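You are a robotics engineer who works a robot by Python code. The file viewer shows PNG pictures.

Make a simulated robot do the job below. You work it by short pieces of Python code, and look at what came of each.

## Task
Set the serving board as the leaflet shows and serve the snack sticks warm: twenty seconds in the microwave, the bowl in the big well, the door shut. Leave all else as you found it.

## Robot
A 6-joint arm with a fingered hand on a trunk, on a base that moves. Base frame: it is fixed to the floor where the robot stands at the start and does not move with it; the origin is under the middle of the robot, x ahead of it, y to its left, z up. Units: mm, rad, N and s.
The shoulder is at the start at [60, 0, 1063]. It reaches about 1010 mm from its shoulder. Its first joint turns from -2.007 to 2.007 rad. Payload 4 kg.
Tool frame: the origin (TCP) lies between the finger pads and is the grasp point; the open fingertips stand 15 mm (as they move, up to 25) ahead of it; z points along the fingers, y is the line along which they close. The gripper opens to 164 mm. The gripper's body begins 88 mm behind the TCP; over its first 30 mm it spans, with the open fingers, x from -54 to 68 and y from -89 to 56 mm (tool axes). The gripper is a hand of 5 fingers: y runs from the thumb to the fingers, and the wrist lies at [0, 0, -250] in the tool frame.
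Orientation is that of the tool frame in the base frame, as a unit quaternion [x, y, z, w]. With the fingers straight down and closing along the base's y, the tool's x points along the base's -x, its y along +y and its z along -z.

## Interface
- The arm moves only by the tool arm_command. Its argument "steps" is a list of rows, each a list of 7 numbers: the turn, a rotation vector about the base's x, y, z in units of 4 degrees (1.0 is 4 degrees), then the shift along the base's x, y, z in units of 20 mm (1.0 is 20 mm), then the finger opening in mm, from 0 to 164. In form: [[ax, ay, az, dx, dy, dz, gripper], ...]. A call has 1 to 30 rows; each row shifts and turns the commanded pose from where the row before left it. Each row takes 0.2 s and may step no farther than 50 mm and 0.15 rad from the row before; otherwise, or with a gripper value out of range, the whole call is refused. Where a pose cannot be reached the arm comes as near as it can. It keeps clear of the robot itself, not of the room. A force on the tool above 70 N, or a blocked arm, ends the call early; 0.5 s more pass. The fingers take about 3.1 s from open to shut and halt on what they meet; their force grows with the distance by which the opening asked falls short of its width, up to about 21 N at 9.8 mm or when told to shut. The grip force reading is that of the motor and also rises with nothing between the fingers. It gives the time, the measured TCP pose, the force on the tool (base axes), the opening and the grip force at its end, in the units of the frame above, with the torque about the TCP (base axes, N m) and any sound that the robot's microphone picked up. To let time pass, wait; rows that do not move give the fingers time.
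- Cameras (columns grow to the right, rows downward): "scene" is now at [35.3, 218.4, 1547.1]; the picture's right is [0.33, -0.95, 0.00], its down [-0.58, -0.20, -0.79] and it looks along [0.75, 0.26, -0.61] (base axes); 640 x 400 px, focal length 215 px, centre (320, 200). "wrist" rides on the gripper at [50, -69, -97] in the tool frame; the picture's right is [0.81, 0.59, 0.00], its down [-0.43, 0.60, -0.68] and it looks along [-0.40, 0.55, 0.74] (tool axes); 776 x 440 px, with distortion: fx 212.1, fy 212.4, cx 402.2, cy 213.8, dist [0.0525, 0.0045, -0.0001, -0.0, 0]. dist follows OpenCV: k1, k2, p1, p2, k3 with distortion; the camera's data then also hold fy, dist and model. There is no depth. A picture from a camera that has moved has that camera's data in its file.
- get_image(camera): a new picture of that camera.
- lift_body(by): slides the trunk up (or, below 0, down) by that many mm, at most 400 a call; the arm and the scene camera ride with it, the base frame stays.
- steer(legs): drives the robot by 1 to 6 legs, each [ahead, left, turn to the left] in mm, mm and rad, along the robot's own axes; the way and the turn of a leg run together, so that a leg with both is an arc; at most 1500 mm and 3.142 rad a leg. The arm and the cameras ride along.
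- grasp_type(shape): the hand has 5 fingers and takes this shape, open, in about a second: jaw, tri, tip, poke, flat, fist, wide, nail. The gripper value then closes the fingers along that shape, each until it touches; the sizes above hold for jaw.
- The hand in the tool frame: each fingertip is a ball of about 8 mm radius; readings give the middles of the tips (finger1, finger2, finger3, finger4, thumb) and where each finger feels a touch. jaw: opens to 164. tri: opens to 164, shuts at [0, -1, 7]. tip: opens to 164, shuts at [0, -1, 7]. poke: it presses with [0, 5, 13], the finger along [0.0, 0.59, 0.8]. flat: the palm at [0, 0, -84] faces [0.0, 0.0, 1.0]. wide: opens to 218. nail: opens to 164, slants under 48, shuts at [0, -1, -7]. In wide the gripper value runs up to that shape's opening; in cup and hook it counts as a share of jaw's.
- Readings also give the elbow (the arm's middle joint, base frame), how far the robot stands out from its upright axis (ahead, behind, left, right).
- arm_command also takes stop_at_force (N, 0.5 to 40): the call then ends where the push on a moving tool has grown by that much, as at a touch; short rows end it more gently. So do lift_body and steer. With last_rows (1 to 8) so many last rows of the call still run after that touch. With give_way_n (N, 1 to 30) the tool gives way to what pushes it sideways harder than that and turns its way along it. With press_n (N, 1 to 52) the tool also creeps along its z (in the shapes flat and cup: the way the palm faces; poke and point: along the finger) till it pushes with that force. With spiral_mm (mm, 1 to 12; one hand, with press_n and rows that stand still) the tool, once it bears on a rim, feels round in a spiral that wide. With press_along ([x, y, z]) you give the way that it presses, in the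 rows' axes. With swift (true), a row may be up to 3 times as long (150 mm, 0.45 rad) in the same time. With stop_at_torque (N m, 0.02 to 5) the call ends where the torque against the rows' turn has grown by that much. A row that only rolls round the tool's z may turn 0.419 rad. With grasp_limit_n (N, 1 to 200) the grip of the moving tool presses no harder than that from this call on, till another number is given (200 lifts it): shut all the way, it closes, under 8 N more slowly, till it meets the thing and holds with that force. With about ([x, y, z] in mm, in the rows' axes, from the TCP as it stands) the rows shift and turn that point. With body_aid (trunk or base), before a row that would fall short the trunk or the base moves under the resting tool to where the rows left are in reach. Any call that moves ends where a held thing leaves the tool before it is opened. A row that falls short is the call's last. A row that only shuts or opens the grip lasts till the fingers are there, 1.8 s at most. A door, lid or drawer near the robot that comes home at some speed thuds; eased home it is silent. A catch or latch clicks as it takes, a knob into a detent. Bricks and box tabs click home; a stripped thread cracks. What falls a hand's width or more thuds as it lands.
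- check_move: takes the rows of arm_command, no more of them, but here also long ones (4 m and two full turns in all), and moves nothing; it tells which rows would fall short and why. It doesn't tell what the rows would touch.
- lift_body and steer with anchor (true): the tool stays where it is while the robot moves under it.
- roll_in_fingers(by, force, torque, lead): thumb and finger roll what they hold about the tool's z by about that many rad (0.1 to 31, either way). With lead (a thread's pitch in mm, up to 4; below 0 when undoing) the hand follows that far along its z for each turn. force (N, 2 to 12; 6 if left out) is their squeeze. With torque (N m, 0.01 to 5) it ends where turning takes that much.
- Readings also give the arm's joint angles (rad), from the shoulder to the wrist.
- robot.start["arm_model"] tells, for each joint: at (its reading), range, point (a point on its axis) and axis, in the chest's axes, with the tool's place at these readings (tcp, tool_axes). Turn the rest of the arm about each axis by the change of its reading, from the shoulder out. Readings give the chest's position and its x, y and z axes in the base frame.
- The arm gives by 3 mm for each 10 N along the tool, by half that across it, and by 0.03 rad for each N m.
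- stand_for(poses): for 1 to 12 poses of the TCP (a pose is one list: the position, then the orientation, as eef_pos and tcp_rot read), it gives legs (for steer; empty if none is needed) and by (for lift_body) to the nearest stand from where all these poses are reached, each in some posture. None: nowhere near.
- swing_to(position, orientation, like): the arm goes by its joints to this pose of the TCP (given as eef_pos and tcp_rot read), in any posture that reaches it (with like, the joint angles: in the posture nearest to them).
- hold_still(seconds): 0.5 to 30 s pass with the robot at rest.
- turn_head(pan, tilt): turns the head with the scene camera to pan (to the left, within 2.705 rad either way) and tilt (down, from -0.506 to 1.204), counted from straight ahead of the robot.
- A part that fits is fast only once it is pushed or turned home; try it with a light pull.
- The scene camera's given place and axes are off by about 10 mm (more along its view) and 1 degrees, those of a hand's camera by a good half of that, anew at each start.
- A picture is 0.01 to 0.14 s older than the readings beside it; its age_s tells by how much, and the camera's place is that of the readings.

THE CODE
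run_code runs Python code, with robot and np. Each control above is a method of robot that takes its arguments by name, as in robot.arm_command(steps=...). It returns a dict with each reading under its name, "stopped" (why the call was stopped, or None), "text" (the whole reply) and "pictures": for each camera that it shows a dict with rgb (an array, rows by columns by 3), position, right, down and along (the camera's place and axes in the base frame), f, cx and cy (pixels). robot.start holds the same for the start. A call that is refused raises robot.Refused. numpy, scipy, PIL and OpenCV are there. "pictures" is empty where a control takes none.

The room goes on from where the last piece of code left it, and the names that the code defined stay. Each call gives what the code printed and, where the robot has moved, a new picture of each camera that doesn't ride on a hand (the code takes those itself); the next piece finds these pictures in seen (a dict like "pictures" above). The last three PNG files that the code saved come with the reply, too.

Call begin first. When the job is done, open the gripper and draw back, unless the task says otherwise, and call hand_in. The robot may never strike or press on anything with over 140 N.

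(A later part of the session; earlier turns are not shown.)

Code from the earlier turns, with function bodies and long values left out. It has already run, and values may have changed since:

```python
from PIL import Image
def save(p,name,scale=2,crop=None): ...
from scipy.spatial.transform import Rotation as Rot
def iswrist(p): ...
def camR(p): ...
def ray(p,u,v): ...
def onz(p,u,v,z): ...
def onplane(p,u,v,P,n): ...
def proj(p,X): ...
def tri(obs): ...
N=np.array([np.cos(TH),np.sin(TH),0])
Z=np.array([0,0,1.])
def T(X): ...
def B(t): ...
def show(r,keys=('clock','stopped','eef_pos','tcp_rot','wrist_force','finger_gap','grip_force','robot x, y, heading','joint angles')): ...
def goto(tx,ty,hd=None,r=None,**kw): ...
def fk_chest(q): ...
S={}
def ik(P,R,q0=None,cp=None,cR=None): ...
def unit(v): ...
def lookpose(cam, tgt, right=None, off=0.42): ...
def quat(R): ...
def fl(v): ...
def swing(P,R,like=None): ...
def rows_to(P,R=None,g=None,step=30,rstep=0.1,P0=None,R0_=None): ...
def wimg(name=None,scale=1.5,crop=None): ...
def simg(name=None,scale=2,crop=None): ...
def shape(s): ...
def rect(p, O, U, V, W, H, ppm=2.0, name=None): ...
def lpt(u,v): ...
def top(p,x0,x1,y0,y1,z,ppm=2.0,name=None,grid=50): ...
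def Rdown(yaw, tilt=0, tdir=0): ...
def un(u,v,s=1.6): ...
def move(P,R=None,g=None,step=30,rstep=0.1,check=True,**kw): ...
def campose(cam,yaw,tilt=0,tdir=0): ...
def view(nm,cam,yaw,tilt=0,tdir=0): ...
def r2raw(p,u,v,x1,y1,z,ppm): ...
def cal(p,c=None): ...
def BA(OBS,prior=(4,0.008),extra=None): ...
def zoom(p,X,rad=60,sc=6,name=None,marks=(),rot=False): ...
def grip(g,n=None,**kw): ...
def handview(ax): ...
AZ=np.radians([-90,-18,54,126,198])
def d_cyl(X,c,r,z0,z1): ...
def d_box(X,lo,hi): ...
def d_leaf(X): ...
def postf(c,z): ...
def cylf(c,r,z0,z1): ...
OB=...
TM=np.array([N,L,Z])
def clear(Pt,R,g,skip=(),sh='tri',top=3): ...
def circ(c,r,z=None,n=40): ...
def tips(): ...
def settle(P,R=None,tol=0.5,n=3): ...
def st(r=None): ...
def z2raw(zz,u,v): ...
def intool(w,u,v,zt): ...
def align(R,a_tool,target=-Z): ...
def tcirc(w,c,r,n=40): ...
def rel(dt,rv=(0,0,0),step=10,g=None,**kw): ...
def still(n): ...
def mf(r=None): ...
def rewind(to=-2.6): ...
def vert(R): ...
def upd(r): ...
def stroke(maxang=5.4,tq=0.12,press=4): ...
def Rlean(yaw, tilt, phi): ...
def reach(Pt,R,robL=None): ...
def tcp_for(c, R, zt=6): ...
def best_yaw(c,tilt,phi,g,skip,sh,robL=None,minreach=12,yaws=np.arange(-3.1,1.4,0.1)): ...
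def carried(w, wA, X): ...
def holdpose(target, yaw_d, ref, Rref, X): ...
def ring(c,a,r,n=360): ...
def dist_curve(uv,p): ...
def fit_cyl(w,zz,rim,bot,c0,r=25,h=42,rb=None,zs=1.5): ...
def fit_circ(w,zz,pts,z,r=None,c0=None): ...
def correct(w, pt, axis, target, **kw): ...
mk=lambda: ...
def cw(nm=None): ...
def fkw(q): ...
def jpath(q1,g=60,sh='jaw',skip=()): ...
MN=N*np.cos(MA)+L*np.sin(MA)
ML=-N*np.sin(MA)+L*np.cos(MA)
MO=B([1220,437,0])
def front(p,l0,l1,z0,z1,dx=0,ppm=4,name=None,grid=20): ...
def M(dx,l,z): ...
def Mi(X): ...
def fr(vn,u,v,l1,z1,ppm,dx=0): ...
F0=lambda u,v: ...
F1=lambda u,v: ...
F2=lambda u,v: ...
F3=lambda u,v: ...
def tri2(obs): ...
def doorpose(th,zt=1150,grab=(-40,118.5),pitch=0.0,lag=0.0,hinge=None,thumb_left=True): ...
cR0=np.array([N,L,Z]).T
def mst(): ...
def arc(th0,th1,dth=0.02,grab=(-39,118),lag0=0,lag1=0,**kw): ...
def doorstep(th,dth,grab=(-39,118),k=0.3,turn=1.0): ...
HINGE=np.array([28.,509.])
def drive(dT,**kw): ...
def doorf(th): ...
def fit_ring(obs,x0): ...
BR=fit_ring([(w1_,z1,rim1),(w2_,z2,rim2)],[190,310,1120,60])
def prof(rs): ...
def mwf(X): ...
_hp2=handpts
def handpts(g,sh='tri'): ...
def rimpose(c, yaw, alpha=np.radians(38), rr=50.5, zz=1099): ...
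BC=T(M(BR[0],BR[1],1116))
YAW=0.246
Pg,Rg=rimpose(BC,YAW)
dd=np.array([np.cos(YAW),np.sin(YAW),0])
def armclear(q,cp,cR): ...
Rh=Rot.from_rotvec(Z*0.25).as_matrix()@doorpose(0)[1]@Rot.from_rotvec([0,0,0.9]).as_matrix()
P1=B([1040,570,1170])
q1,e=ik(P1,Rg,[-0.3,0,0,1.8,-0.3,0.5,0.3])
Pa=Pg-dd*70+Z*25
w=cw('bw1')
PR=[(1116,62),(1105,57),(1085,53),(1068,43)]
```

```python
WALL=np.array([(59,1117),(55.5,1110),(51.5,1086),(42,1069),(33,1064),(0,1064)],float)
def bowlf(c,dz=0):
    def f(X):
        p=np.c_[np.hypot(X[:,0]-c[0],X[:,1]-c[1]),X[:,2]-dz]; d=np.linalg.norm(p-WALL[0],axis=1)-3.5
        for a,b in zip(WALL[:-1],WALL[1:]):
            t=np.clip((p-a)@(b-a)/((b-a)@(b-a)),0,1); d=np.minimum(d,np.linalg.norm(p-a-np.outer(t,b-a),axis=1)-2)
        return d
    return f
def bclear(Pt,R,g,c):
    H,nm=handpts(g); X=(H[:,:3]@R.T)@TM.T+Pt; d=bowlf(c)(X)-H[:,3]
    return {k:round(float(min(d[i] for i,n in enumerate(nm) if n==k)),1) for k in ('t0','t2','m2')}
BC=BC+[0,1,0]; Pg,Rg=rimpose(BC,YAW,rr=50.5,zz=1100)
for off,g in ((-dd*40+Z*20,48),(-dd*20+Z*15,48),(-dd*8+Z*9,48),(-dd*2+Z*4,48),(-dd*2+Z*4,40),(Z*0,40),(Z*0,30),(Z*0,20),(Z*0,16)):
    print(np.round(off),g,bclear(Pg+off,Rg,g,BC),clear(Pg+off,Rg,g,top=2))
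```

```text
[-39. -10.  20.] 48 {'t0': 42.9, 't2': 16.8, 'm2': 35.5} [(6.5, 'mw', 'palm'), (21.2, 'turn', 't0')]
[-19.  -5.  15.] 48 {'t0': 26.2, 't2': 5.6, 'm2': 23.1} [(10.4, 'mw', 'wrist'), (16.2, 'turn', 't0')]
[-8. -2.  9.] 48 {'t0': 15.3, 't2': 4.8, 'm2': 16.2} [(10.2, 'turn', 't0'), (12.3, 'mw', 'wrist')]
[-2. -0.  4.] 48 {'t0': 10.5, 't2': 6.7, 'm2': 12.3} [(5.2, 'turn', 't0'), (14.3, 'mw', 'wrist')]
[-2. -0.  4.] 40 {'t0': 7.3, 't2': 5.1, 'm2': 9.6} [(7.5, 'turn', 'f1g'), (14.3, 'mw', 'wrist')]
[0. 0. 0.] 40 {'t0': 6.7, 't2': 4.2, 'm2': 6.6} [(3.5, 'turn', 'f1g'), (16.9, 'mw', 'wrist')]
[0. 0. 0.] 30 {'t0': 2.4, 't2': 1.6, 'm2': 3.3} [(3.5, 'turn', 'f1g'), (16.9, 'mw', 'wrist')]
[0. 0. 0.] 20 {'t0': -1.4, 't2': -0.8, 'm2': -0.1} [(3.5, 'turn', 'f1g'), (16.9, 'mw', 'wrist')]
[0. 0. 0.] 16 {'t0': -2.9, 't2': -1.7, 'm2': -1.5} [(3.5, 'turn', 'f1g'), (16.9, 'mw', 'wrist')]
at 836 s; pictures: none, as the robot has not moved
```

```python
def enter(Pg):
    for off in (-dd*40+Z*17,-dd*19+Z*16,-dd*8+Z*10,-dd*2+Z*5):
        r=move(B(Pg+off),Rg,step=4,stop_at_force=3,check=False); mst()
        if r['stopped']: return False
    grip(40); r=move(B(Pg),Rg,step=2,stop_at_force=3,check=False); mst()
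    return not r['stopped']
ok=enter(Pg); print(ok)
w=cw('bw2'); zoom(w,M(150,300,1095),150,3,'a.png',prof(PR)+list(tips()));
```

```text
M [  86.   288.3 1119.7] F [ 0.9  0.5 -0.2] tq [0.01, 0.01, 0.03] gap 49.1 0.1 None None
M [ 108.1  290.8 1120.7] F [-0.4  0.7 -0.2] tq [0.0, -0.02, -0.02] gap 49.1 0.0 None None
M [ 116.9  294.6 1113.9] F [-0.5  0.6  0.1] tq [0.04, 0.01, 0.03] gap 49.1 0.0 None None
M [ 124.4  295.4 1107.4] F [ 0.6 -0.1  0. ] tq [0.05, 0.0, -0.01] gap 49.1 0.1 None None
M [ 126.5  295.2 1103.8] F [-0.5  0.3 -0.6] tq [-0.02, -0.02, -0.01] gap 40.4 0.0 None None
True
at 846 s; pictures: scene, a.png
```

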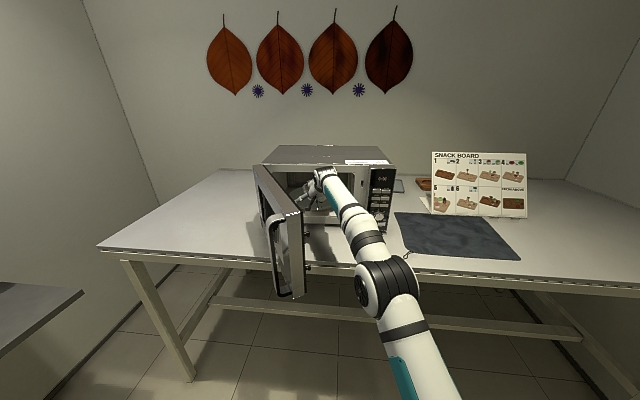

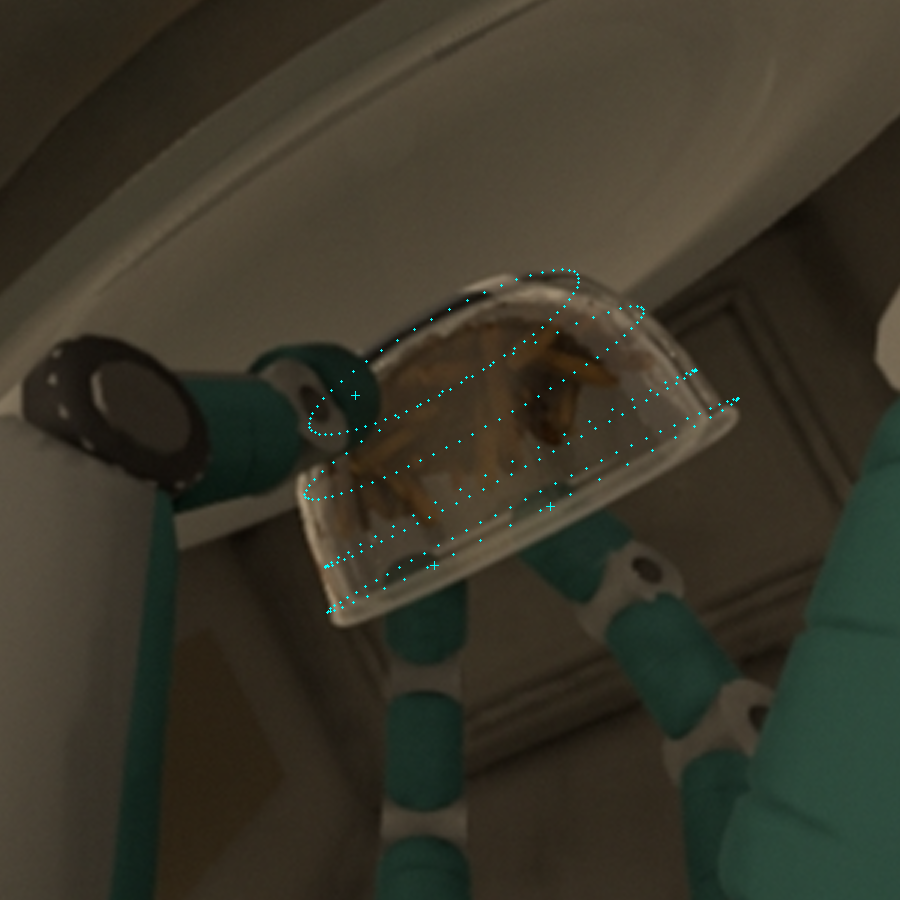

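```python
def bv(nm=None):
    w=cw(nm); return zoom(w,w['tp']+w['tR']@[0,20,30],120,3)[0]
grip(0,grasp_limit_n=4); upd(robot.hold_still(seconds=1)); mst(); A=[bv('bw3')]
grip(0,grasp_limit_n=8); upd(robot.hold_still(seconds=1)); mst(); A.append(bv('bw4')); print(S['r']['fingertips'])
rel([0,0,4],step=2,stop_at_force=8); upd(robot.hold_still(seconds=1)); mst(); A.append(bv('bw5'))
rel([-2,0,4],step=2,stop_at_force=8); upd(robot.hold_still(seconds=1)); mst(); A.append(bv('bw6'))
Image.fromarray(np.vstack([np.hstack(A[:2]),np.hstack(A[2:])])).save('a.png')
```

```text
M [ 123.9  294.6 1104.4] F [-0.4 -0.3 -0.3] tq [-0.05, 0.11, -0.04] gap 8.2 4.4 [None, [9.4, 10.7, -2.0], [-9.0, 9.6, 0.0], None, [0.9, -7.0, 10.0]] None
M [ 124.1  294.5 1104.1] F [-0.  -0.2  0.2] tq [-0.09, 0.13, 0.01] gap 8.0 7.7 [None, [9.7, 9.2, -1.0], [-8.2, 7.2, 1.0], None, [1.2, -6.6, 10.4]] None
[[89.3, -29.9, 4.9], [6.2, 8.9, 7.4], [-7.7, 10.1, 6.7], [-89.1, -29.4, 5.3], [-0.6, -11.1, 7.2]]
M [ 125.   293.9 1108. ] F [-0.1 -0.  -2.1] tq [-0.06, 0.1, 0.04] gap 7.2 8.3 [None, [10.7, 9.4, -0.7], [-8.4, 8.5, 1.6], None, [0.9, -7.3, 10.1]] None
M [ 123.4  295.1 1112.6] F [ 0.1 -0.  -2.3] tq [-0.06, 0.13, -0.02] gap 7.8 8.2 [None, [10.1, 7.5, -0.4], [-8.0, 7.0, 0.6], None, [1.3, -6.6, 10.0]] None
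at 857 s; pictures: scene, a.png
```

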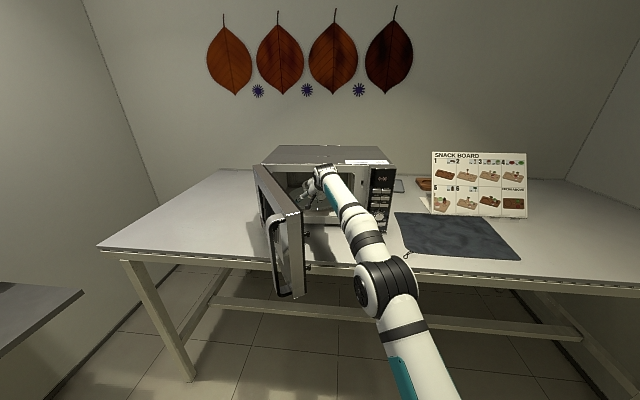

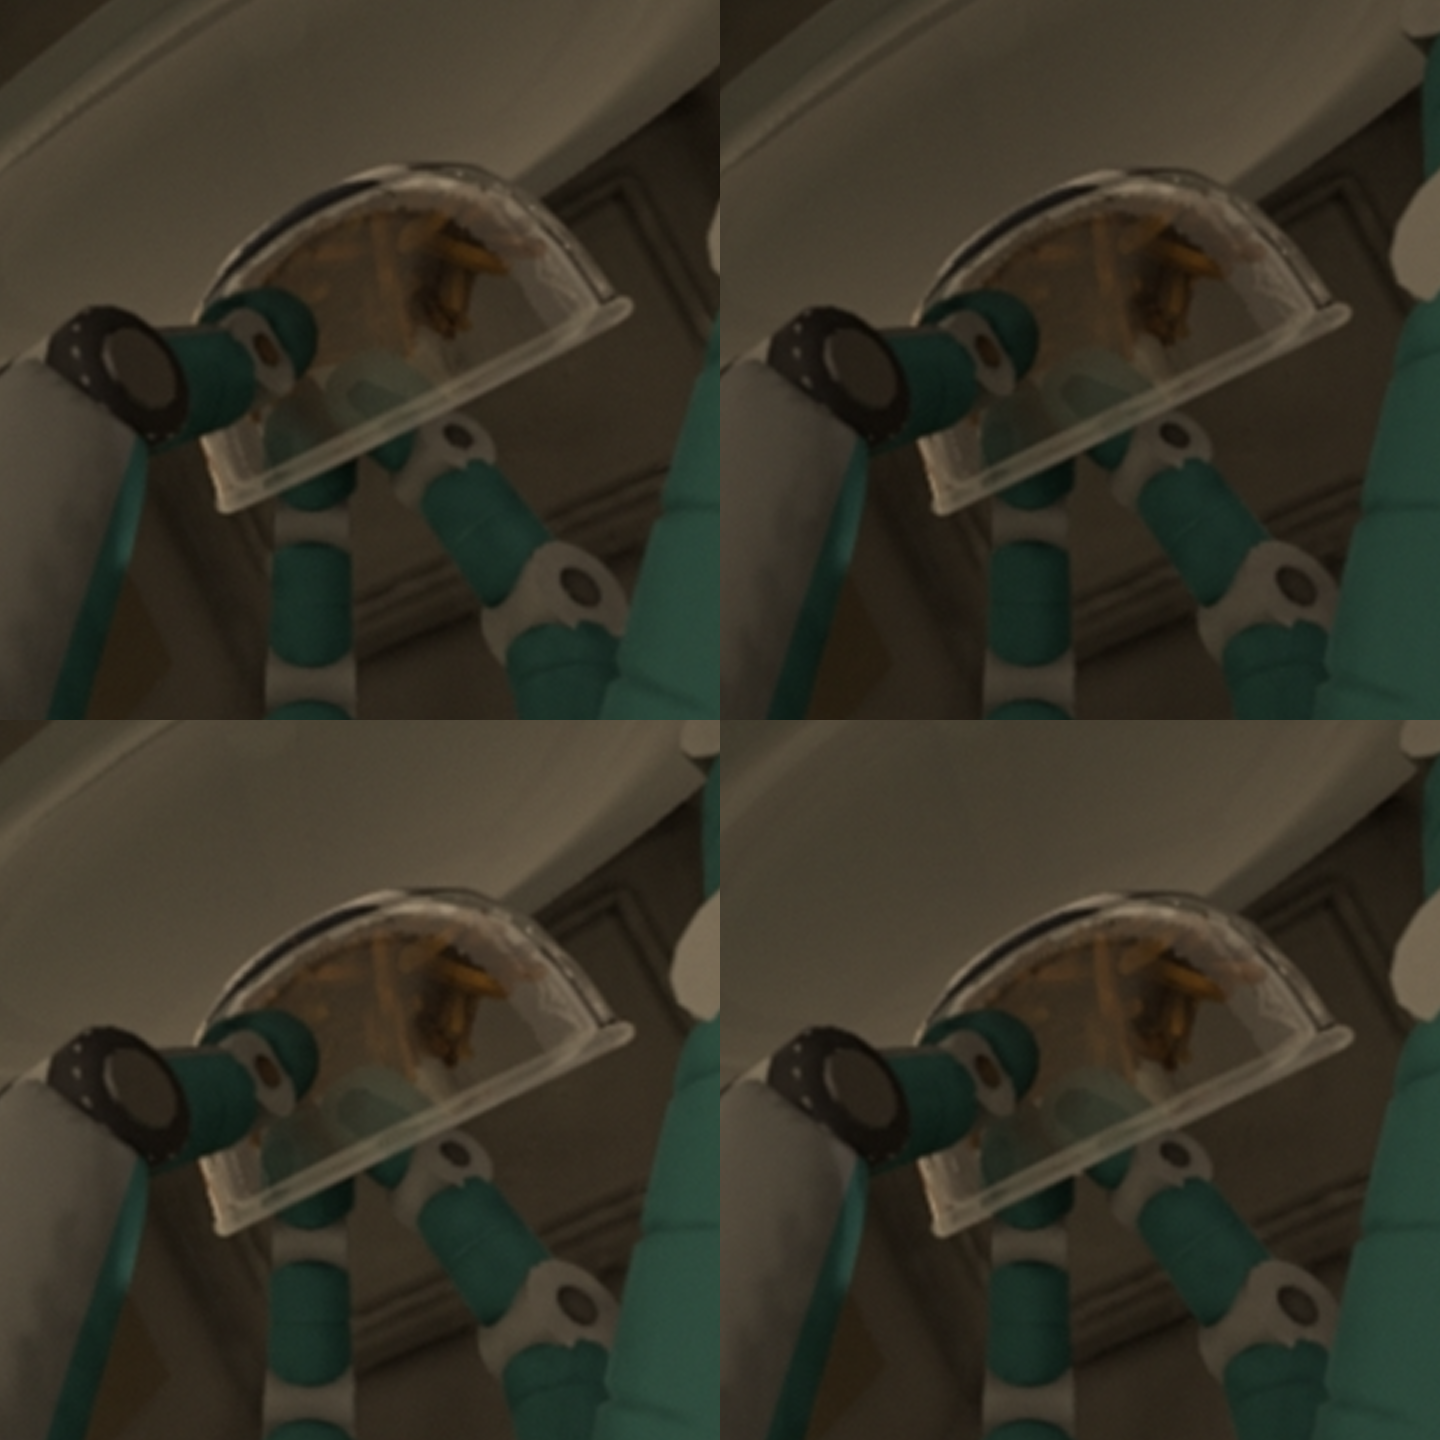

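```python
upd(robot.hold_still(seconds=15)); mst(); w=cw('bw7')
im,zz=zoom(w,w['tp']+w['tR']@[0,20,30],120,5,'a.png')
```

```text
M [ 123.4  295.1 1112.6] F [-0.  -0.  -2.2] tq [-0.08, 0.13, -0.02] gap 9.1 7.2 [None, [9.4, 10.1, -0.6], [-8.8, 7.3, 1.2], None, [0.4, -5.5, 9.1]] None
at 873 s; pictures: scene, a.png
```

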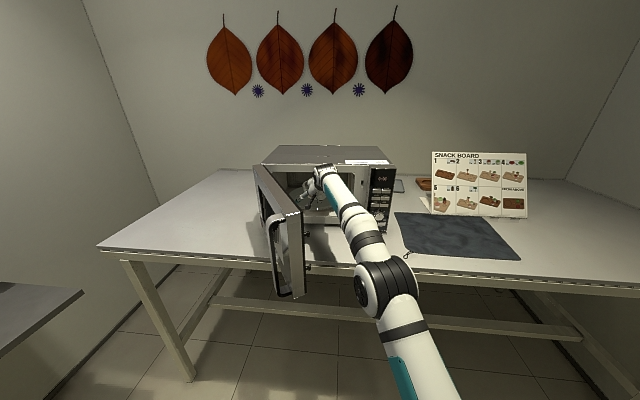

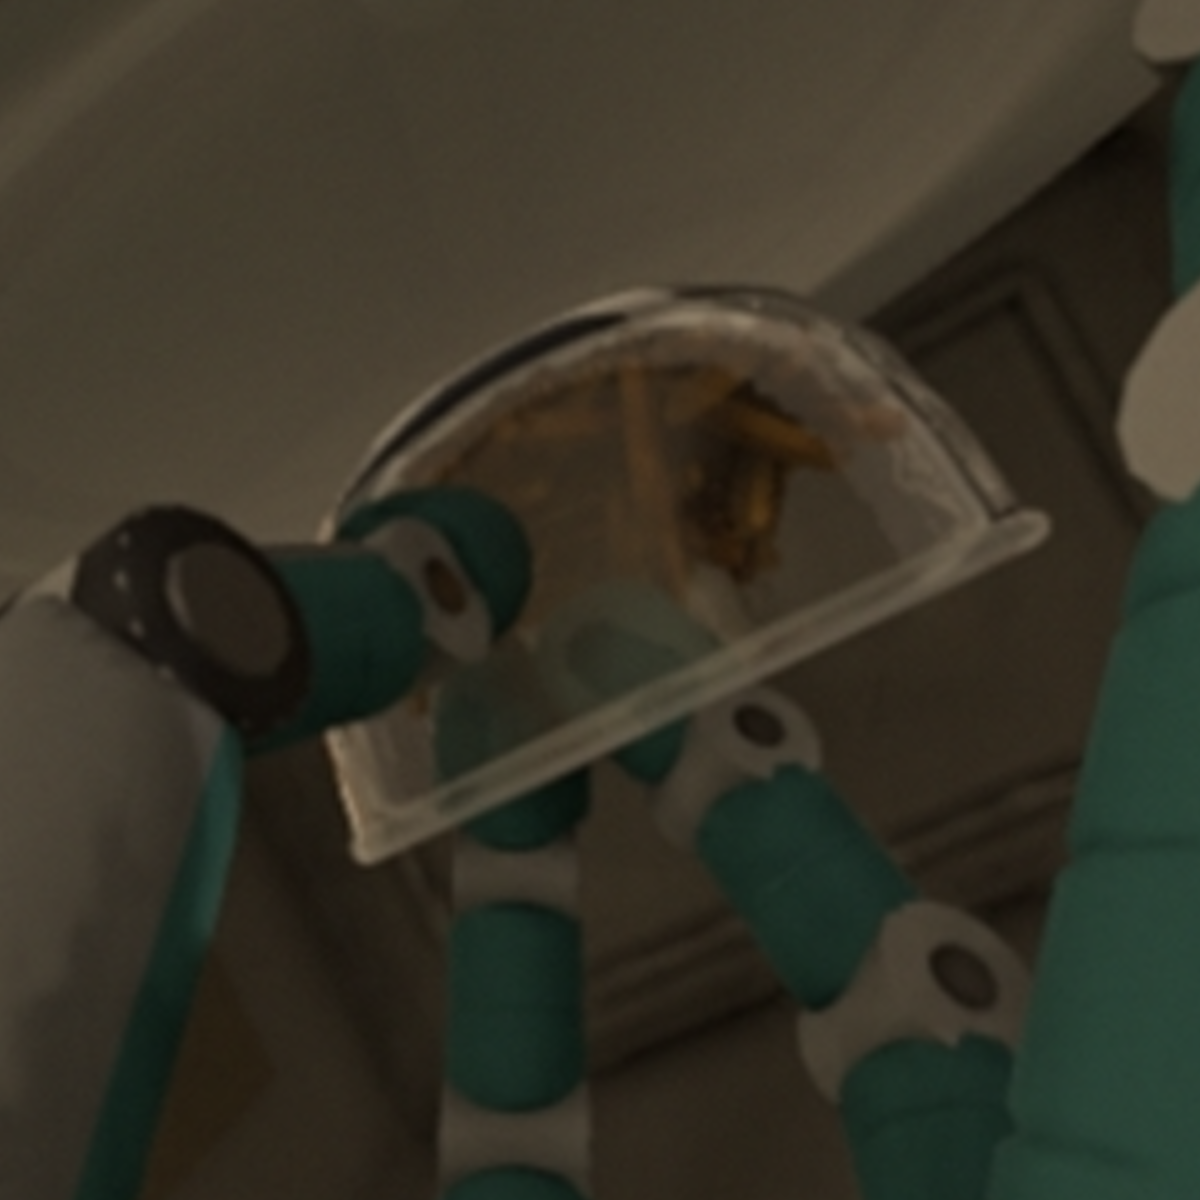

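```python
wHeld=w
def leave(Pg,dd_,Rg_):
    grip(40); mst()
    move(B(Pg-dd_*2+Z*5),Rg_,step=2,stop_at_force=3,check=False); grip(48)
    for off in (-dd_*8+Z*10,-dd_*19+Z*16,-dd_*40+Z*17,-dd_*70+Z*25):
        r=move(B(Pg+off),Rg_,step=5,stop_at_force=3,check=False)
        if r['stopped']: mst(); return False
    return True
r=rel([2,0,-9],step=1,stop_at_force=3); upd(robot.hold_still(seconds=0.6)); mst()
print(leave(Pg,dd,Rg)); mst()
w=cw('bw8'); zoom(w,M(150,300,1095),140,3,'a.png',prof(PR));
```

```text
M [ 124.7  295.3 1104.3] F [ 0.  -0.3 -2.2] tq [-0.07, 0.08, 0.0] gap 8.2 8.2 [None, [8.5, 8.9, -1.2], [-8.8, 8.1, 1.1], None, [0.7, -6.6, 9.6]] None
M [ 124.5  295.5 1104. ] F [ 0.5 -0.1 -0.3] tq [-0.01, -0.02, -0.02] gap 40.1 0.0 None None
True
M [  57.9  281.3 1130.7] F [ 0.6  0.6 -0.2] tq [0.01, -0.02, 0.01] gap 47.6 0.1 None None
at 885 s; pictures: scene, a.png
```

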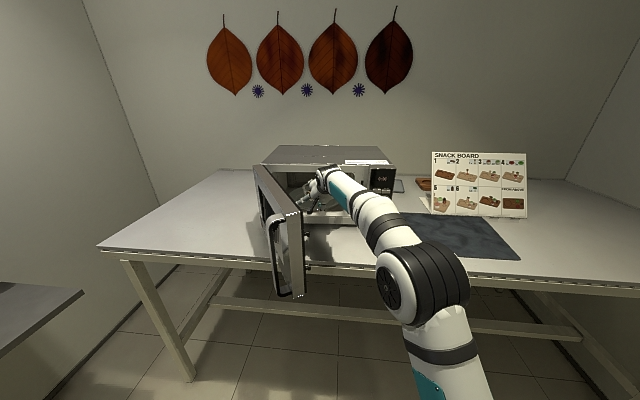

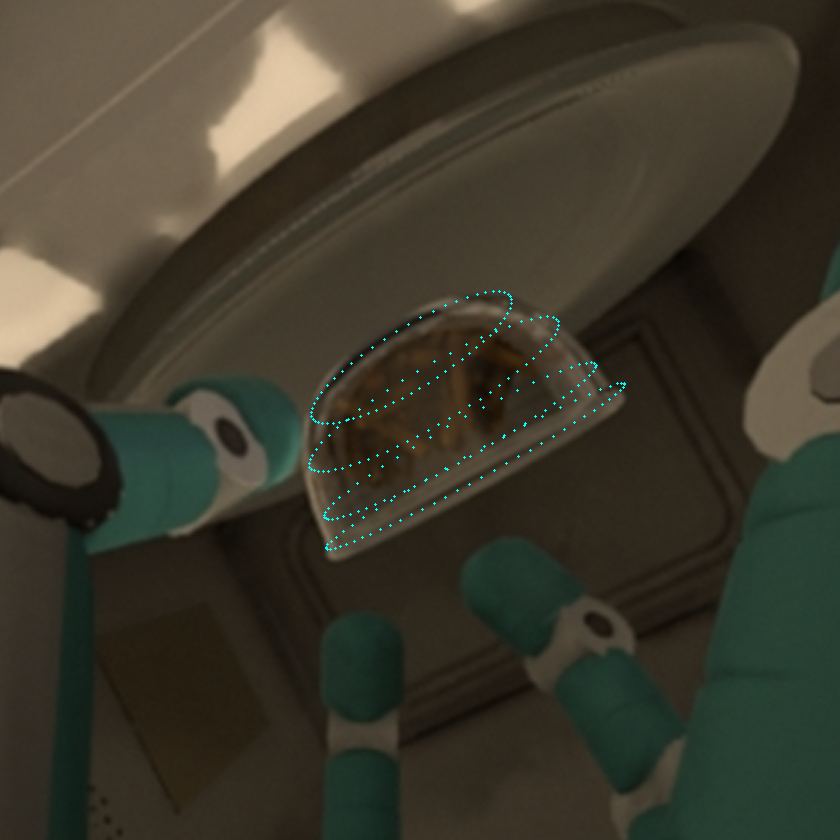

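```python
move(B(Pg-dd*170+Z*35),Rg,step=15); move(B([1040,570,1170]),Rg,step=20); shape('fist')
r=upd(goto(110,440)); r=upd(robot.lift_body(by=100)); st(); print(T(S['cp']))
Rh=Rot.from_rotvec(-Z*0.3).as_matrix()@doorpose(0)[1]; P1=B([730,430,1170]); q1,e=ik(P1,Rh,[0,0,0,2.3,0.3,-0.7,1.4]); print(q1,e,jpath(q1,10))
show(swing(P1,Rh,q1))
r=upd(goto(110,900)); st(); r=upd(goto(190,900)); st(); print(T(S['cp']))
robot.turn_head(pan=-0.3,tilt=0.5)
P,R=doorpose(1.07+0.2,grab=(-58,118),lag=0.55); print(T(P),ik(P,R),clear(T(P),R,10,sh='jaw'))
```

```text
T [ 734.5  571.1 1269.7] F [0.  0.  0.3] tq [0.03, -0.04, 0.0] gap 0.0 gf 0.0 stop None {}
[ 112.796  442.868 1101.3  ]
[-0.158 -0.021  0.     2.467  0.517 -0.942  1.248] 7.706106802779966e-13 (172.3, 'door', 't1')
{'clock': 899.3, 'stopped': None, 'eef_pos': [567.2, 628.8, 1170.2], 'tcp_rot': [0.707, 0.016, 0.707, -0.017], 'wrist_force': [0.7, -0.6, 1.0], 'finger_gap': 0.0, 'grip_force': 0.0, 'robot x, y, heading': [-26.8, 451.5, 0.306], 'joint angles': [-0.161, -0.024, 0.0, 2.47, 0.525, -0.944, 1.246]}
 T [ 729.846  429.453 1170.2  ]
T [ 728.7  895.2 1170.8] F [-0.7  0.2 -0.1] tq [-0.02, 0.02, 0.0] gap 0.0 gf 0.1 stop None {}
T [ 809.2  889.6 1170.2] F [0.  0.1 0.3] tq [0.0, 0.01, 0.02] gap 0.0 gf 0.1 stop None {}
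[ 192.073  900.482 1101.7  ]
[ 827.612  894.734 1150.   ] (array([-0.373,  0.239,  0.   ,  2.208,  1.156, -1.246,  0.945]), 5.417221290290355e-13) [(61.9, 'door', 't2'), (225.9, 'table', 't4'), (380.2, 'mw', 't0')]
at 907 s; pictures: scene
```

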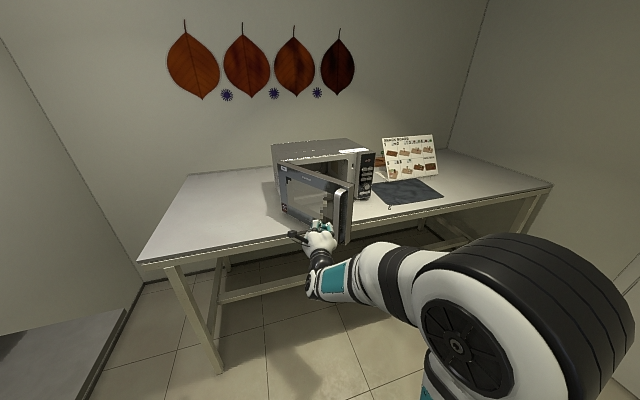

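```python
move(P,R); w=cw('dc1')
def doorpts(th,pts):
    Rz=Rot.from_rotvec(-Z*th); h=M(HINGE[0],HINGE[1],0); return np.array([h+Rz.apply(M(*p)-h) for p in pts])
bar_=[(-52,l,z) for l in (105,132) for z in range(1050,1250,8)]
a0=zoom(w,doorpts(1.07,[(-52,118,1150)])[0],150,3,None,[doorpts(1.07,bar_)])[0]; Image.fromarray(a0).save('a.png')
GR=(-58,118)
r=arc(1.27,1.0,0.015,grab=GR,lag0=0.55,lag1=0.42,stop_at_force=8); mst()
if not r['stopped']:
    r=arc(1.0,0.62,0.02,grab=GR,lag0=0.42,lag1=0.22,stop_at_force=10); mst()
w=cw('dc2'); save(w,'b.png',1.3)
```

```text
M [-346.6  369.7 1149.5] F [ 0.5 -0.1  0.2] tq [-0.02, 0.0, 0.03] gap 0.0 0.1 None None
M [-268.9  241.  1150.4] F [ 0.1 -0.6  0. ] tq [-0.01, 0.02, -0.03] gap 0.0 0.0 None None
at 922 s; pictures: scene, a.png, b.png
```

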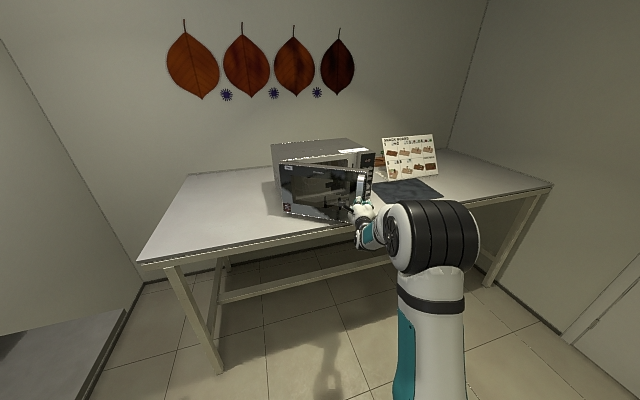

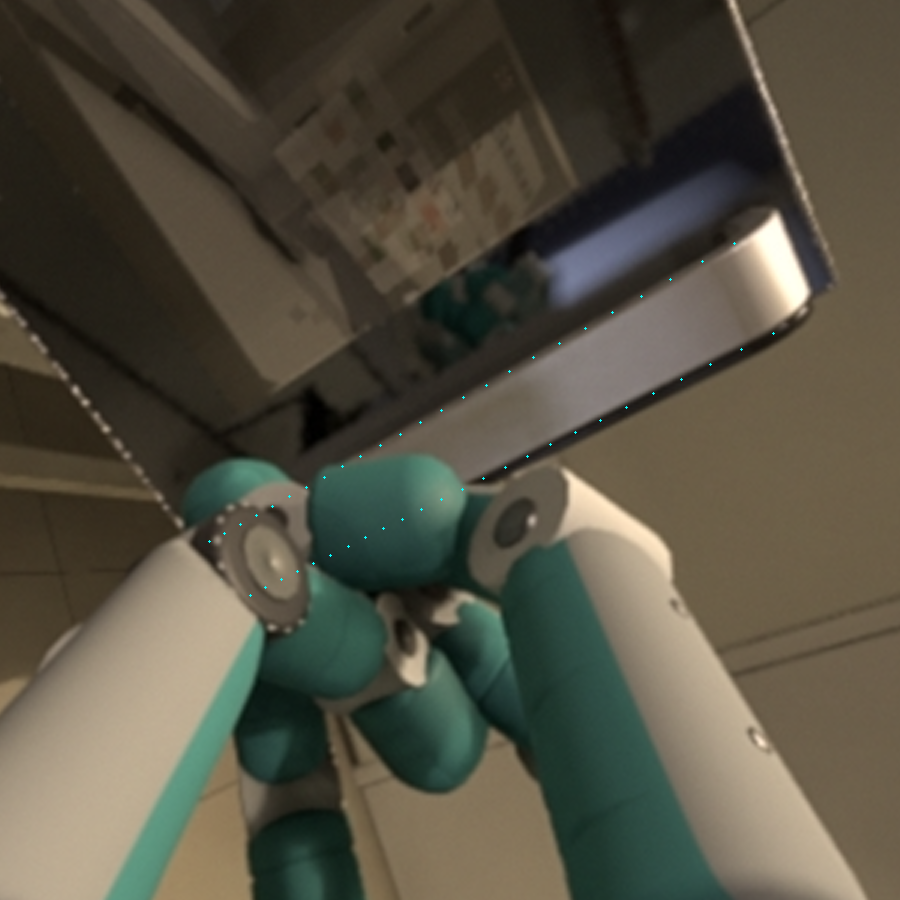

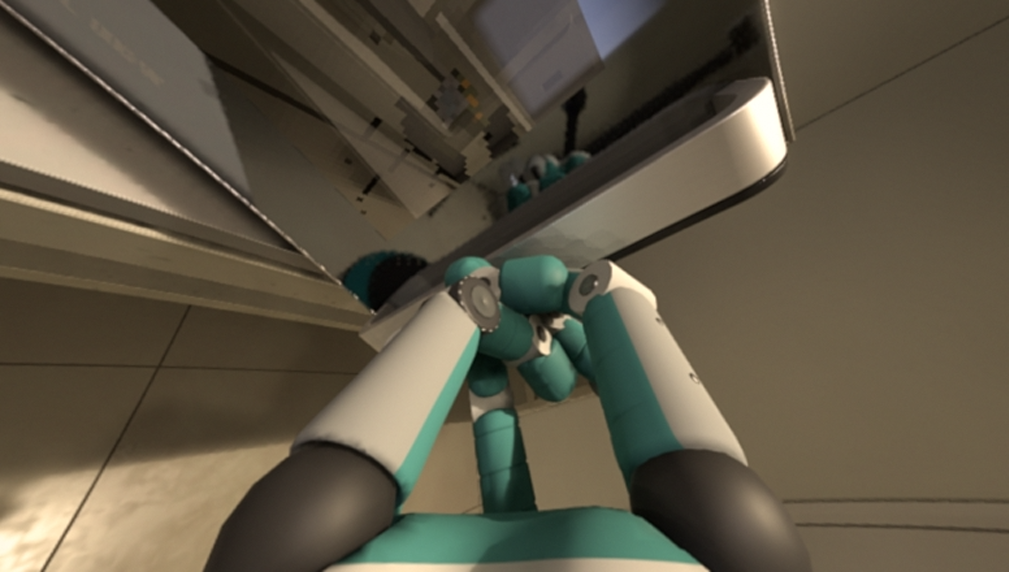

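```python
r=drive([100,-150],anchor=True); mst(); print(T(S['cp']))
P,R=doorpose(0.62,grab=GR,lag=0.22); move(P,R,check=False)
r=arc(0.62,0.12,0.02,grab=GR,lag0=0.22,lag1=0.02,stop_at_force=10); mst()
r=arc(0.12,-0.02,0.005,grab=GR,lag0=0.02,lag1=0.0,stop_at_force=10); mst()
w=cw('dc3'); save(w,'b.png',1.3)
```

```text
M [-269.6  240.6 1152. ] F [-0.  -0.4  0.4] tq [0.02, -0.03, 0.02] gap 0.0 0.1 None None
[ 290.02   747.718 1101.9  ]
M [-104.9  131.1 1149.6] F [-0.5 -0.4  0.3] tq [0.03, -0.02, 0.01] gap 0.0 0.2 None None
   >> 943.6 {'heard': 'click'}
M [ -51.5  114.9 1149.4] F [ 0.3 -0.  -0.2] tq [0.01, -0.05, -0.01] gap 0.0 0.0 None None
at 944 s; pictures: scene, b.png
```

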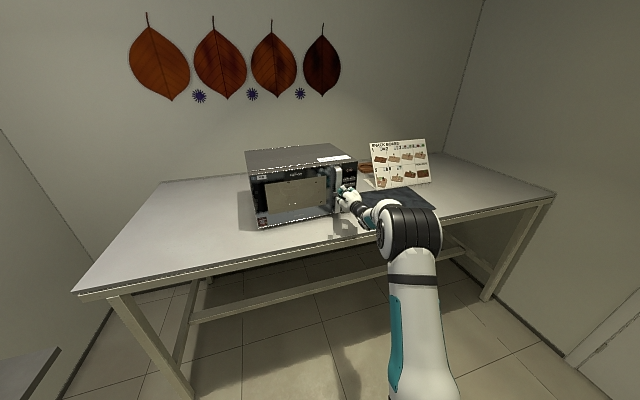

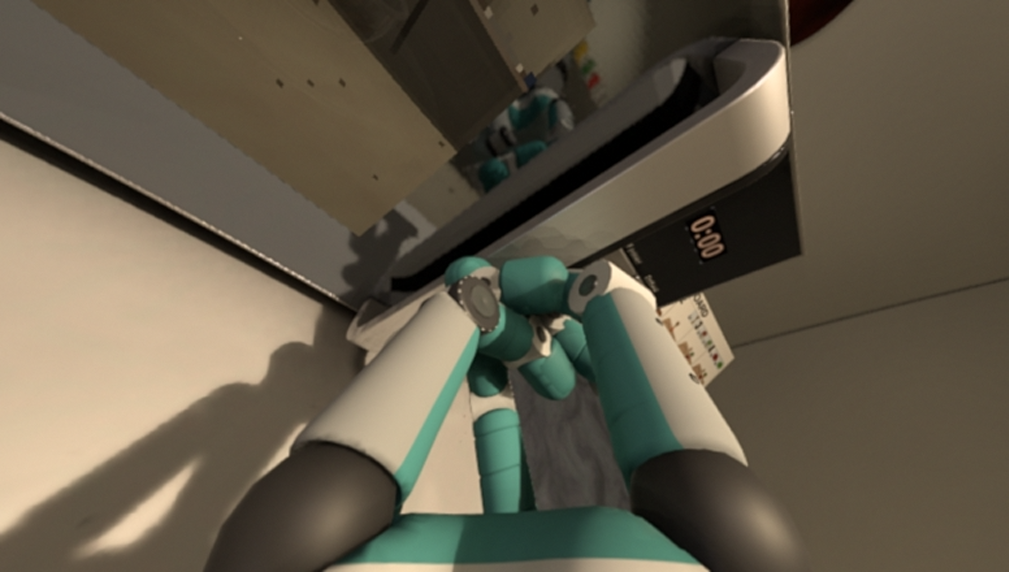

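```python
r=rel(T(MN)*8,step=1,stop_at_force=5); mst()
rel(T(MN)*-90,step=15)
del OB['door']; OB['door']=doorf(0)
r=shape('poke'); print(r['fingertips'],r['finger_gap']); upd(robot.hold_still(seconds=1)); print(S['r']['fingertips'])
w=cw('pk'); save(w,'a.png',1.5); simg('b.png',8,(310,160,420,250));
```

```text
>> 945.5 {'stopped in row 4': "the force on the tool changed by as much as was asked; the commanded pose now lies on the row's line, as far along as the tool got"}
M [ -50.1  114.9 1149.2] F [-2.6 -0.4  0.7] tq [-0.01, 0.02, -0.02] gap 0.0 0.1 None stopped in row 4: the force on the tool changed by as much as was asked; the commanded pose now lies on the row's line, as far along as the tool got
[[23.3, -7.6, -29.1], [14.4, 19.1, -28.1], [-13.3, 20.2, -27.4], [-24.7, -7.3, -31.8], [0.1, 1.2, 5.9]] 0.0
[[25.9, -7.7, -32.4], [16.9, 22.2, -31.6], [-16.5, 21.8, -32.5], [-25.1, -8.1, -32.8], [0.4, -0.6, 6.6]]
at 950 s; pictures: scene, a.png, b.png
```

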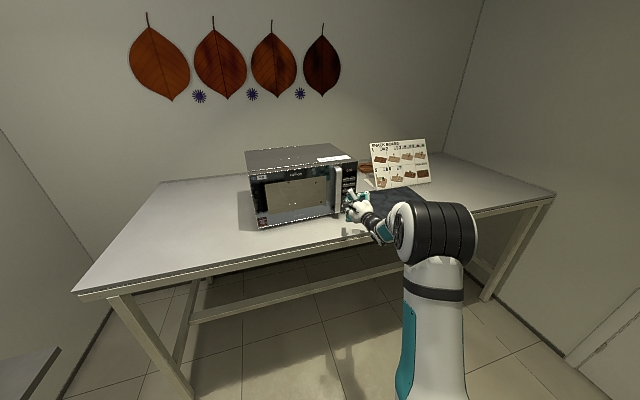

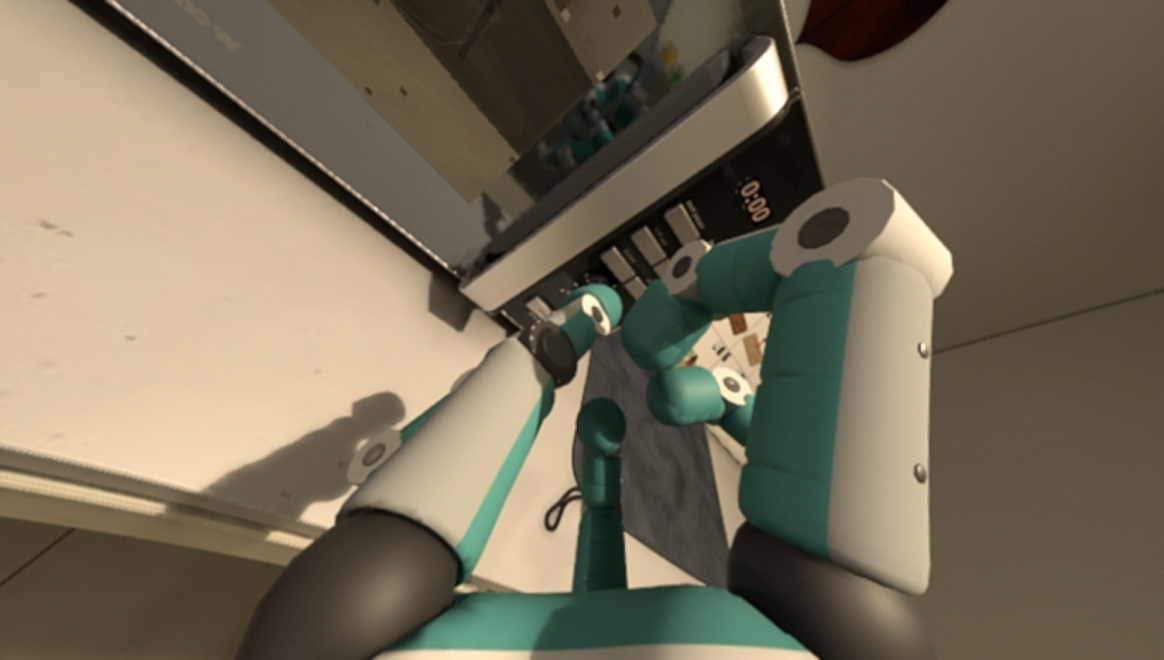

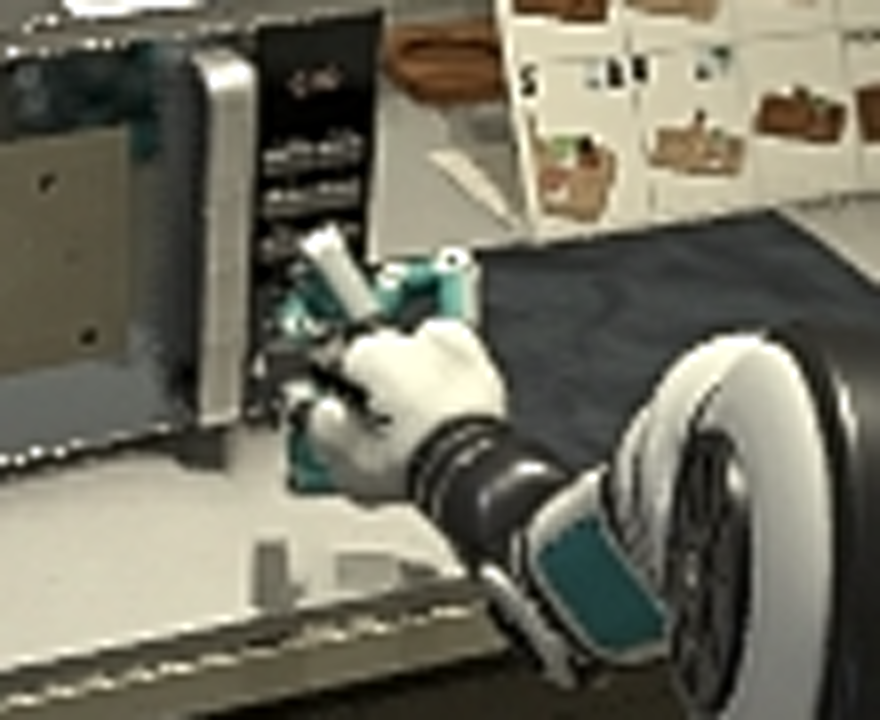

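```python
def pokepts():
    out=[];nm=[]
    def seg(a,b,r,n_,n=5):
        for t in np.linspace(0,1,n): out.append([*(np.array(a)*(1-t)+np.array(b)*t),r]); nm.append(n_)
    for i,a in enumerate(AZ):
        e=np.array([np.cos(a),np.sin(a),0]); z=np.array([0,0,1.])
        if i==0: seg(e*42-z*82,e*36-z*36,10,'tp'); seg(e*36-z*36,e*14-z*11,10,'tm')
        else: seg(e*42-z*82,e*74-z*45,10,'p%d'%i); seg(e*74-z*45,e*48-z*25,10.5,'m%d'%i); seg(e*48-z*25,e*27-z*32,9,'t%d'%i)
    H,n2=handpts(10,'jaw'); k=[i for i,n in enumerate(n2) if n in('palm','wrist','cam')]
    return np.vstack([out,H[k]]),nm+[n2[i] for i in k]
HP,HN=pokepts()
def pclear(ball,R):
    X=ball+(HP[:,:3]-[0,-0.5,6.5])@R.T; Y=np.c_[(X-MO)@MN,(X-MO)@ML,X[:,2]]; o=[]
    for k,d in dict(table=Y[:,2]-996,panel=d_box(Y,[-16,0,1005],[300,510,1284]),handle=d_box(Y,[-53,104,1015],[0,133,1280]),dial=d_cyl(Y[:,[1,2,0]],[46,1086],21,-38,0)).items():
        d=d-HP[:,3]
        if k=='panel': d=np.where(np.array([n=='tm' for n in HN]),d+8,d)
        o.append((round(float(d.min()),1),k,HN[d.argmin()]))
    return sorted(o)
def Rpoke(yaw,pitch,roll): return Rot.from_rotvec(Z*yaw).as_matrix()@Rot.from_rotvec(ML*pitch).as_matrix()@np.array([Z,-ML,MN]).T@Rot.from_rotvec([0,0,roll]).as_matrix()
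KEY=dict(ten=M(-16,64,1156.5),start=M(-16,28,1041.5))
for k,pt in KEY.items():
    res=[]
    for yaw in np.arange(-0.2,0.9,0.1):
        for pitch in np.arange(-0.1,0.8,0.1):
            for roll in np.arange(-1.8,1.8,0.15):
                R=Rpoke(yaw,pitch,roll); c=pclear(pt-MN*5,R); res.append((c[0][0],round(yaw,2),round(pitch,2),round(roll,2),round(float(np.degrees(np.arccos((R@[0,.59,.8])@MN)))),c[:3]))
    res.sort(key=lambda r:-r[0]); print(k)
    for r_ in res[:6]: print('  ',r_)
    for r_ in [r_ for r_ in res if r_[4]<32][:4]: print('  <32',r_)
```

```text
ten
   (11.9, np.float64(0.3), np.float64(0.0), np.float64(0.15), 21, [(11.9, 'panel', 'm2'), (12.8, 'dial', 'm3'), (15.1, 'handle', 'tm')])
   (11.0, np.float64(0.3), np.float64(0.1), np.float64(-0.15), 20, [(11.0, 'panel', 'm2'), (11.2, 'dial', 'm4'), (15.3, 'handle', 'tm')])
   (10.8, np.float64(0.3), np.float64(0.0), np.float64(-0.0), 20, [(10.8, 'dial', 'm4'), (13.0, 'panel', 'm3'), (14.9, 'handle', 'tm')])
   (10.6, np.float64(0.2), np.float64(0.1), np.float64(-0.15), 25, [(10.6, 'handle', 'tm'), (12.2, 'dial', 'm4'), (15.0, 'panel', 'm2')])
   (10.6, np.float64(0.2), np.float64(0.1), np.float64(0.3), 29, [(10.6, 'handle', 'tm'), (11.3, 'dial', 'm3'), (14.6, 'panel', 'm2')])
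   (10.4, np.float64(0.2), np.float64(0.0), np.float64(0.15), 26, [(10.4, 'handle', 'tm'), (12.5, 'dial', 'm3'), (16.8, 'panel', 'm2')])
  <32 (11.9, np.float64(0.3), np.float64(0.0), np.float64(0.15), 21, [(11.9, 'panel', 'm2'), (12.8, 'dial', 'm3'), (15.1, 'handle', 'tm')])
  <32 (11.0, np.float64(0.3), np.float64(0.1), np.float64(-0.15), 20, [(11.0, 'panel', 'm2'), (11.2, 'dial', 'm4'), (15.3, 'handle', 'tm')])
  <32 (10.8, np.float64(0.3), np.float64(0.0), np.float64(-0.0), 20, [(10.8, 'dial', 'm4'), (13.0, 'panel', 'm3'), (14.9, 'handle', 'tm')])
  <32 (10.6, np.float64(0.2), np.float64(0.1), np.float64(-0.15), 25, [(10.6, 'handle', 'tm'), (12.2, 'dial', 'm4'), (15.0, 'panel', 'm2')])
start
   (0.1, np.float64(0.8), np.float64(0.5), np.float64(1.65), 75, [(0.1, 'dial', 'tm'), (3.9, 'table', 'm2'), (5.7, 'panel', 't1')])
   (-0.8, np.float64(0.7), np.float64(0.5), np.float64(1.65), 73, [(-0.8, 'dial', 'tm'), (3.9, 'table', 'm2'), (7.1, 'panel', 't1')])
   (-1.8, np.float64(0.6), np.float64(0.5), np.float64(1.65), 71, [(-1.8, 'dial', 'tm'), (3.9, 'table', 'm2'), (9.0, 'panel', 't1')])
   (-1.9, np.float64(0.8), np.float64(0.4), np.float64(-0.9), 26, [(-1.9, 'dial', 'm2'), (-1.4, 'table', 'm4'), (-0.1, 'panel', 'm2')])
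   (-2.4, np.float64(0.7), np.float64(0.4), np.float64(-0.9), 20, [(-2.4, 'dial', 'm2'), (-1.4, 'table', 'm4'), (0.8, 'panel', 'm2')])
   (-2.4, np.float64(0.8), np.float64(0.5), np.float64(1.5), 71, [(-2.4, 'dial', 'tm'), (3.2, 'panel', 't1'), (4.1, 'table', 'm3')])
  <32 (-1.9, np.float64(0.8), np.float64(0.4), np.float64(-0.9), 26, [(-1.9, 'dial', 'm2'), (-1.4, 'table', 'm4'), (-0.1, 'panel', 'm2')])
  <32 (-2.4, np.float64(0.7), np.float64(0.4), np.float64(-0.9), 20, [(-2.4, 'dial', 'm2'), (-1.4, 'table', 'm4'), (0.8, 'panel', 'm2')])
  <32 (-3.0, np.float64(0.6), np.float64(0.4), np.float64(-0.9), 15, [(-3.0, 'dial', 'm2'), (-1.4, 'table', 'm4'), (1.6, 'panel', 'm2')])
  <32 (-3.2, np.float64(0.2), np.float64(0.5), np.float64(-0.75), 16, [(-3.2, 'dial', 'm1'), (-2.6, 'panel', 'm2'), (1.1, 'table', 'm4')])
at 950 s; pictures: none, as the robot has not moved
```

```python
KEY['start']=M(-16,24,1041.5)
res=[]
for yaw in np.arange(0.6,1.7,0.1):
    for pitch in np.arange(0.2,1.0,0.1):
        for roll in np.arange(-1.5,1.8,0.15):
            R=Rpoke(yaw,pitch,roll); c=pclear(KEY['start']-MN*5,R); res.append((c[0][0],round(yaw,2),round(pitch,2),round(roll,2),round(float(np.degrees(np.arccos((R@[0,.59,.8])@MN)))),c[:3]))
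res.sort(key=lambda r:-r[0])
for r_ in res[:8]: print('  ',r_)
for r_ in [r_ for r_ in res if r_[4]<45][:6]: print('  <45',r_)
```

```text
(3.9, np.float64(0.8), np.float64(0.5), np.float64(1.65), 75, [(3.9, 'dial', 'tm'), (3.9, 'table', 'm2'), (7.1, 'panel', 'tp')])
   (3.9, np.float64(0.9), np.float64(0.5), np.float64(1.65), 77, [(3.9, 'table', 'm2'), (4.7, 'dial', 'tm'), (5.4, 'panel', 'tp')])
   (3.6, np.float64(1.0), np.float64(0.5), np.float64(1.65), 79, [(3.6, 'panel', 'tp'), (3.9, 'table', 'm2'), (5.4, 'dial', 'tm')])
   (3.5, np.float64(1.0), np.float64(0.5), np.float64(1.5), 75, [(3.5, 'dial', 'tm'), (4.1, 'table', 'm3'), (5.1, 'panel', 't1')])
   (3.0, np.float64(0.7), np.float64(0.5), np.float64(1.65), 73, [(3.0, 'dial', 'tm'), (3.9, 'table', 'm2'), (8.7, 'panel', 'tp')])
   (2.8, np.float64(1.1), np.float64(0.5), np.float64(1.5), 77, [(2.8, 'panel', 'm1'), (4.1, 'table', 'm3'), (4.3, 'dial', 'tm')])
   (2.5, np.float64(0.9), np.float64(0.5), np.float64(1.5), 73, [(2.5, 'dial', 'tm'), (4.1, 'table', 'm3'), (5.8, 'panel', 't1')])
   (2.0, np.float64(0.6), np.float64(0.5), np.float64(1.65), 71, [(2.0, 'dial', 'tm'), (3.9, 'table', 'm2'), (9.7, 'panel', 'tm')])
  <45 (-0.8, np.float64(0.7), np.float64(0.4), np.float64(0.3), 29, [(-0.8, 'table', 'm4'), (-0.6, 'dial', 'm1'), (2.6, 'panel', 'm1')])
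  <45 (-0.8, np.float64(0.8), np.float64(0.4), np.float64(0.3), 29, [(-0.8, 'table', 'm4'), (0.1, 'dial', 'm1'), (1.9, 'panel', 'm1')])
  <45 (-0.8, np.float64(0.9), np.float64(0.4), np.float64(0.3), 31, [(-0.8, 'table', 'm4'), (0.8, 'dial', 'm1'), (1.1, 'panel', 'm1')])
  <45 (-0.8, np.float64(1.0), np.float64(0.4), np.float64(0.3), 33, [(-0.8, 'table', 'm4'), (0.3, 'panel', 'm1'), (1.3, 'dial', 'm1')])
  <45 (-0.8, np.float64(1.1), np.float64(0.4), np.float64(0.3), 36, [(-0.8, 'table', 'm4'), (-0.6, 'panel', 'm1'), (1.8, 'dial', 'm1')])
  <45 (-1.0, np.float64(1.0), np.float64(0.4), np.float64(-1.05), 41, [(-1.0, 'dial', 'm2'), (4.2, 'panel', 'm2'), (4.9, 'table', 'm4')])
at 950 s; pictures: none, as the robot has not moved
```

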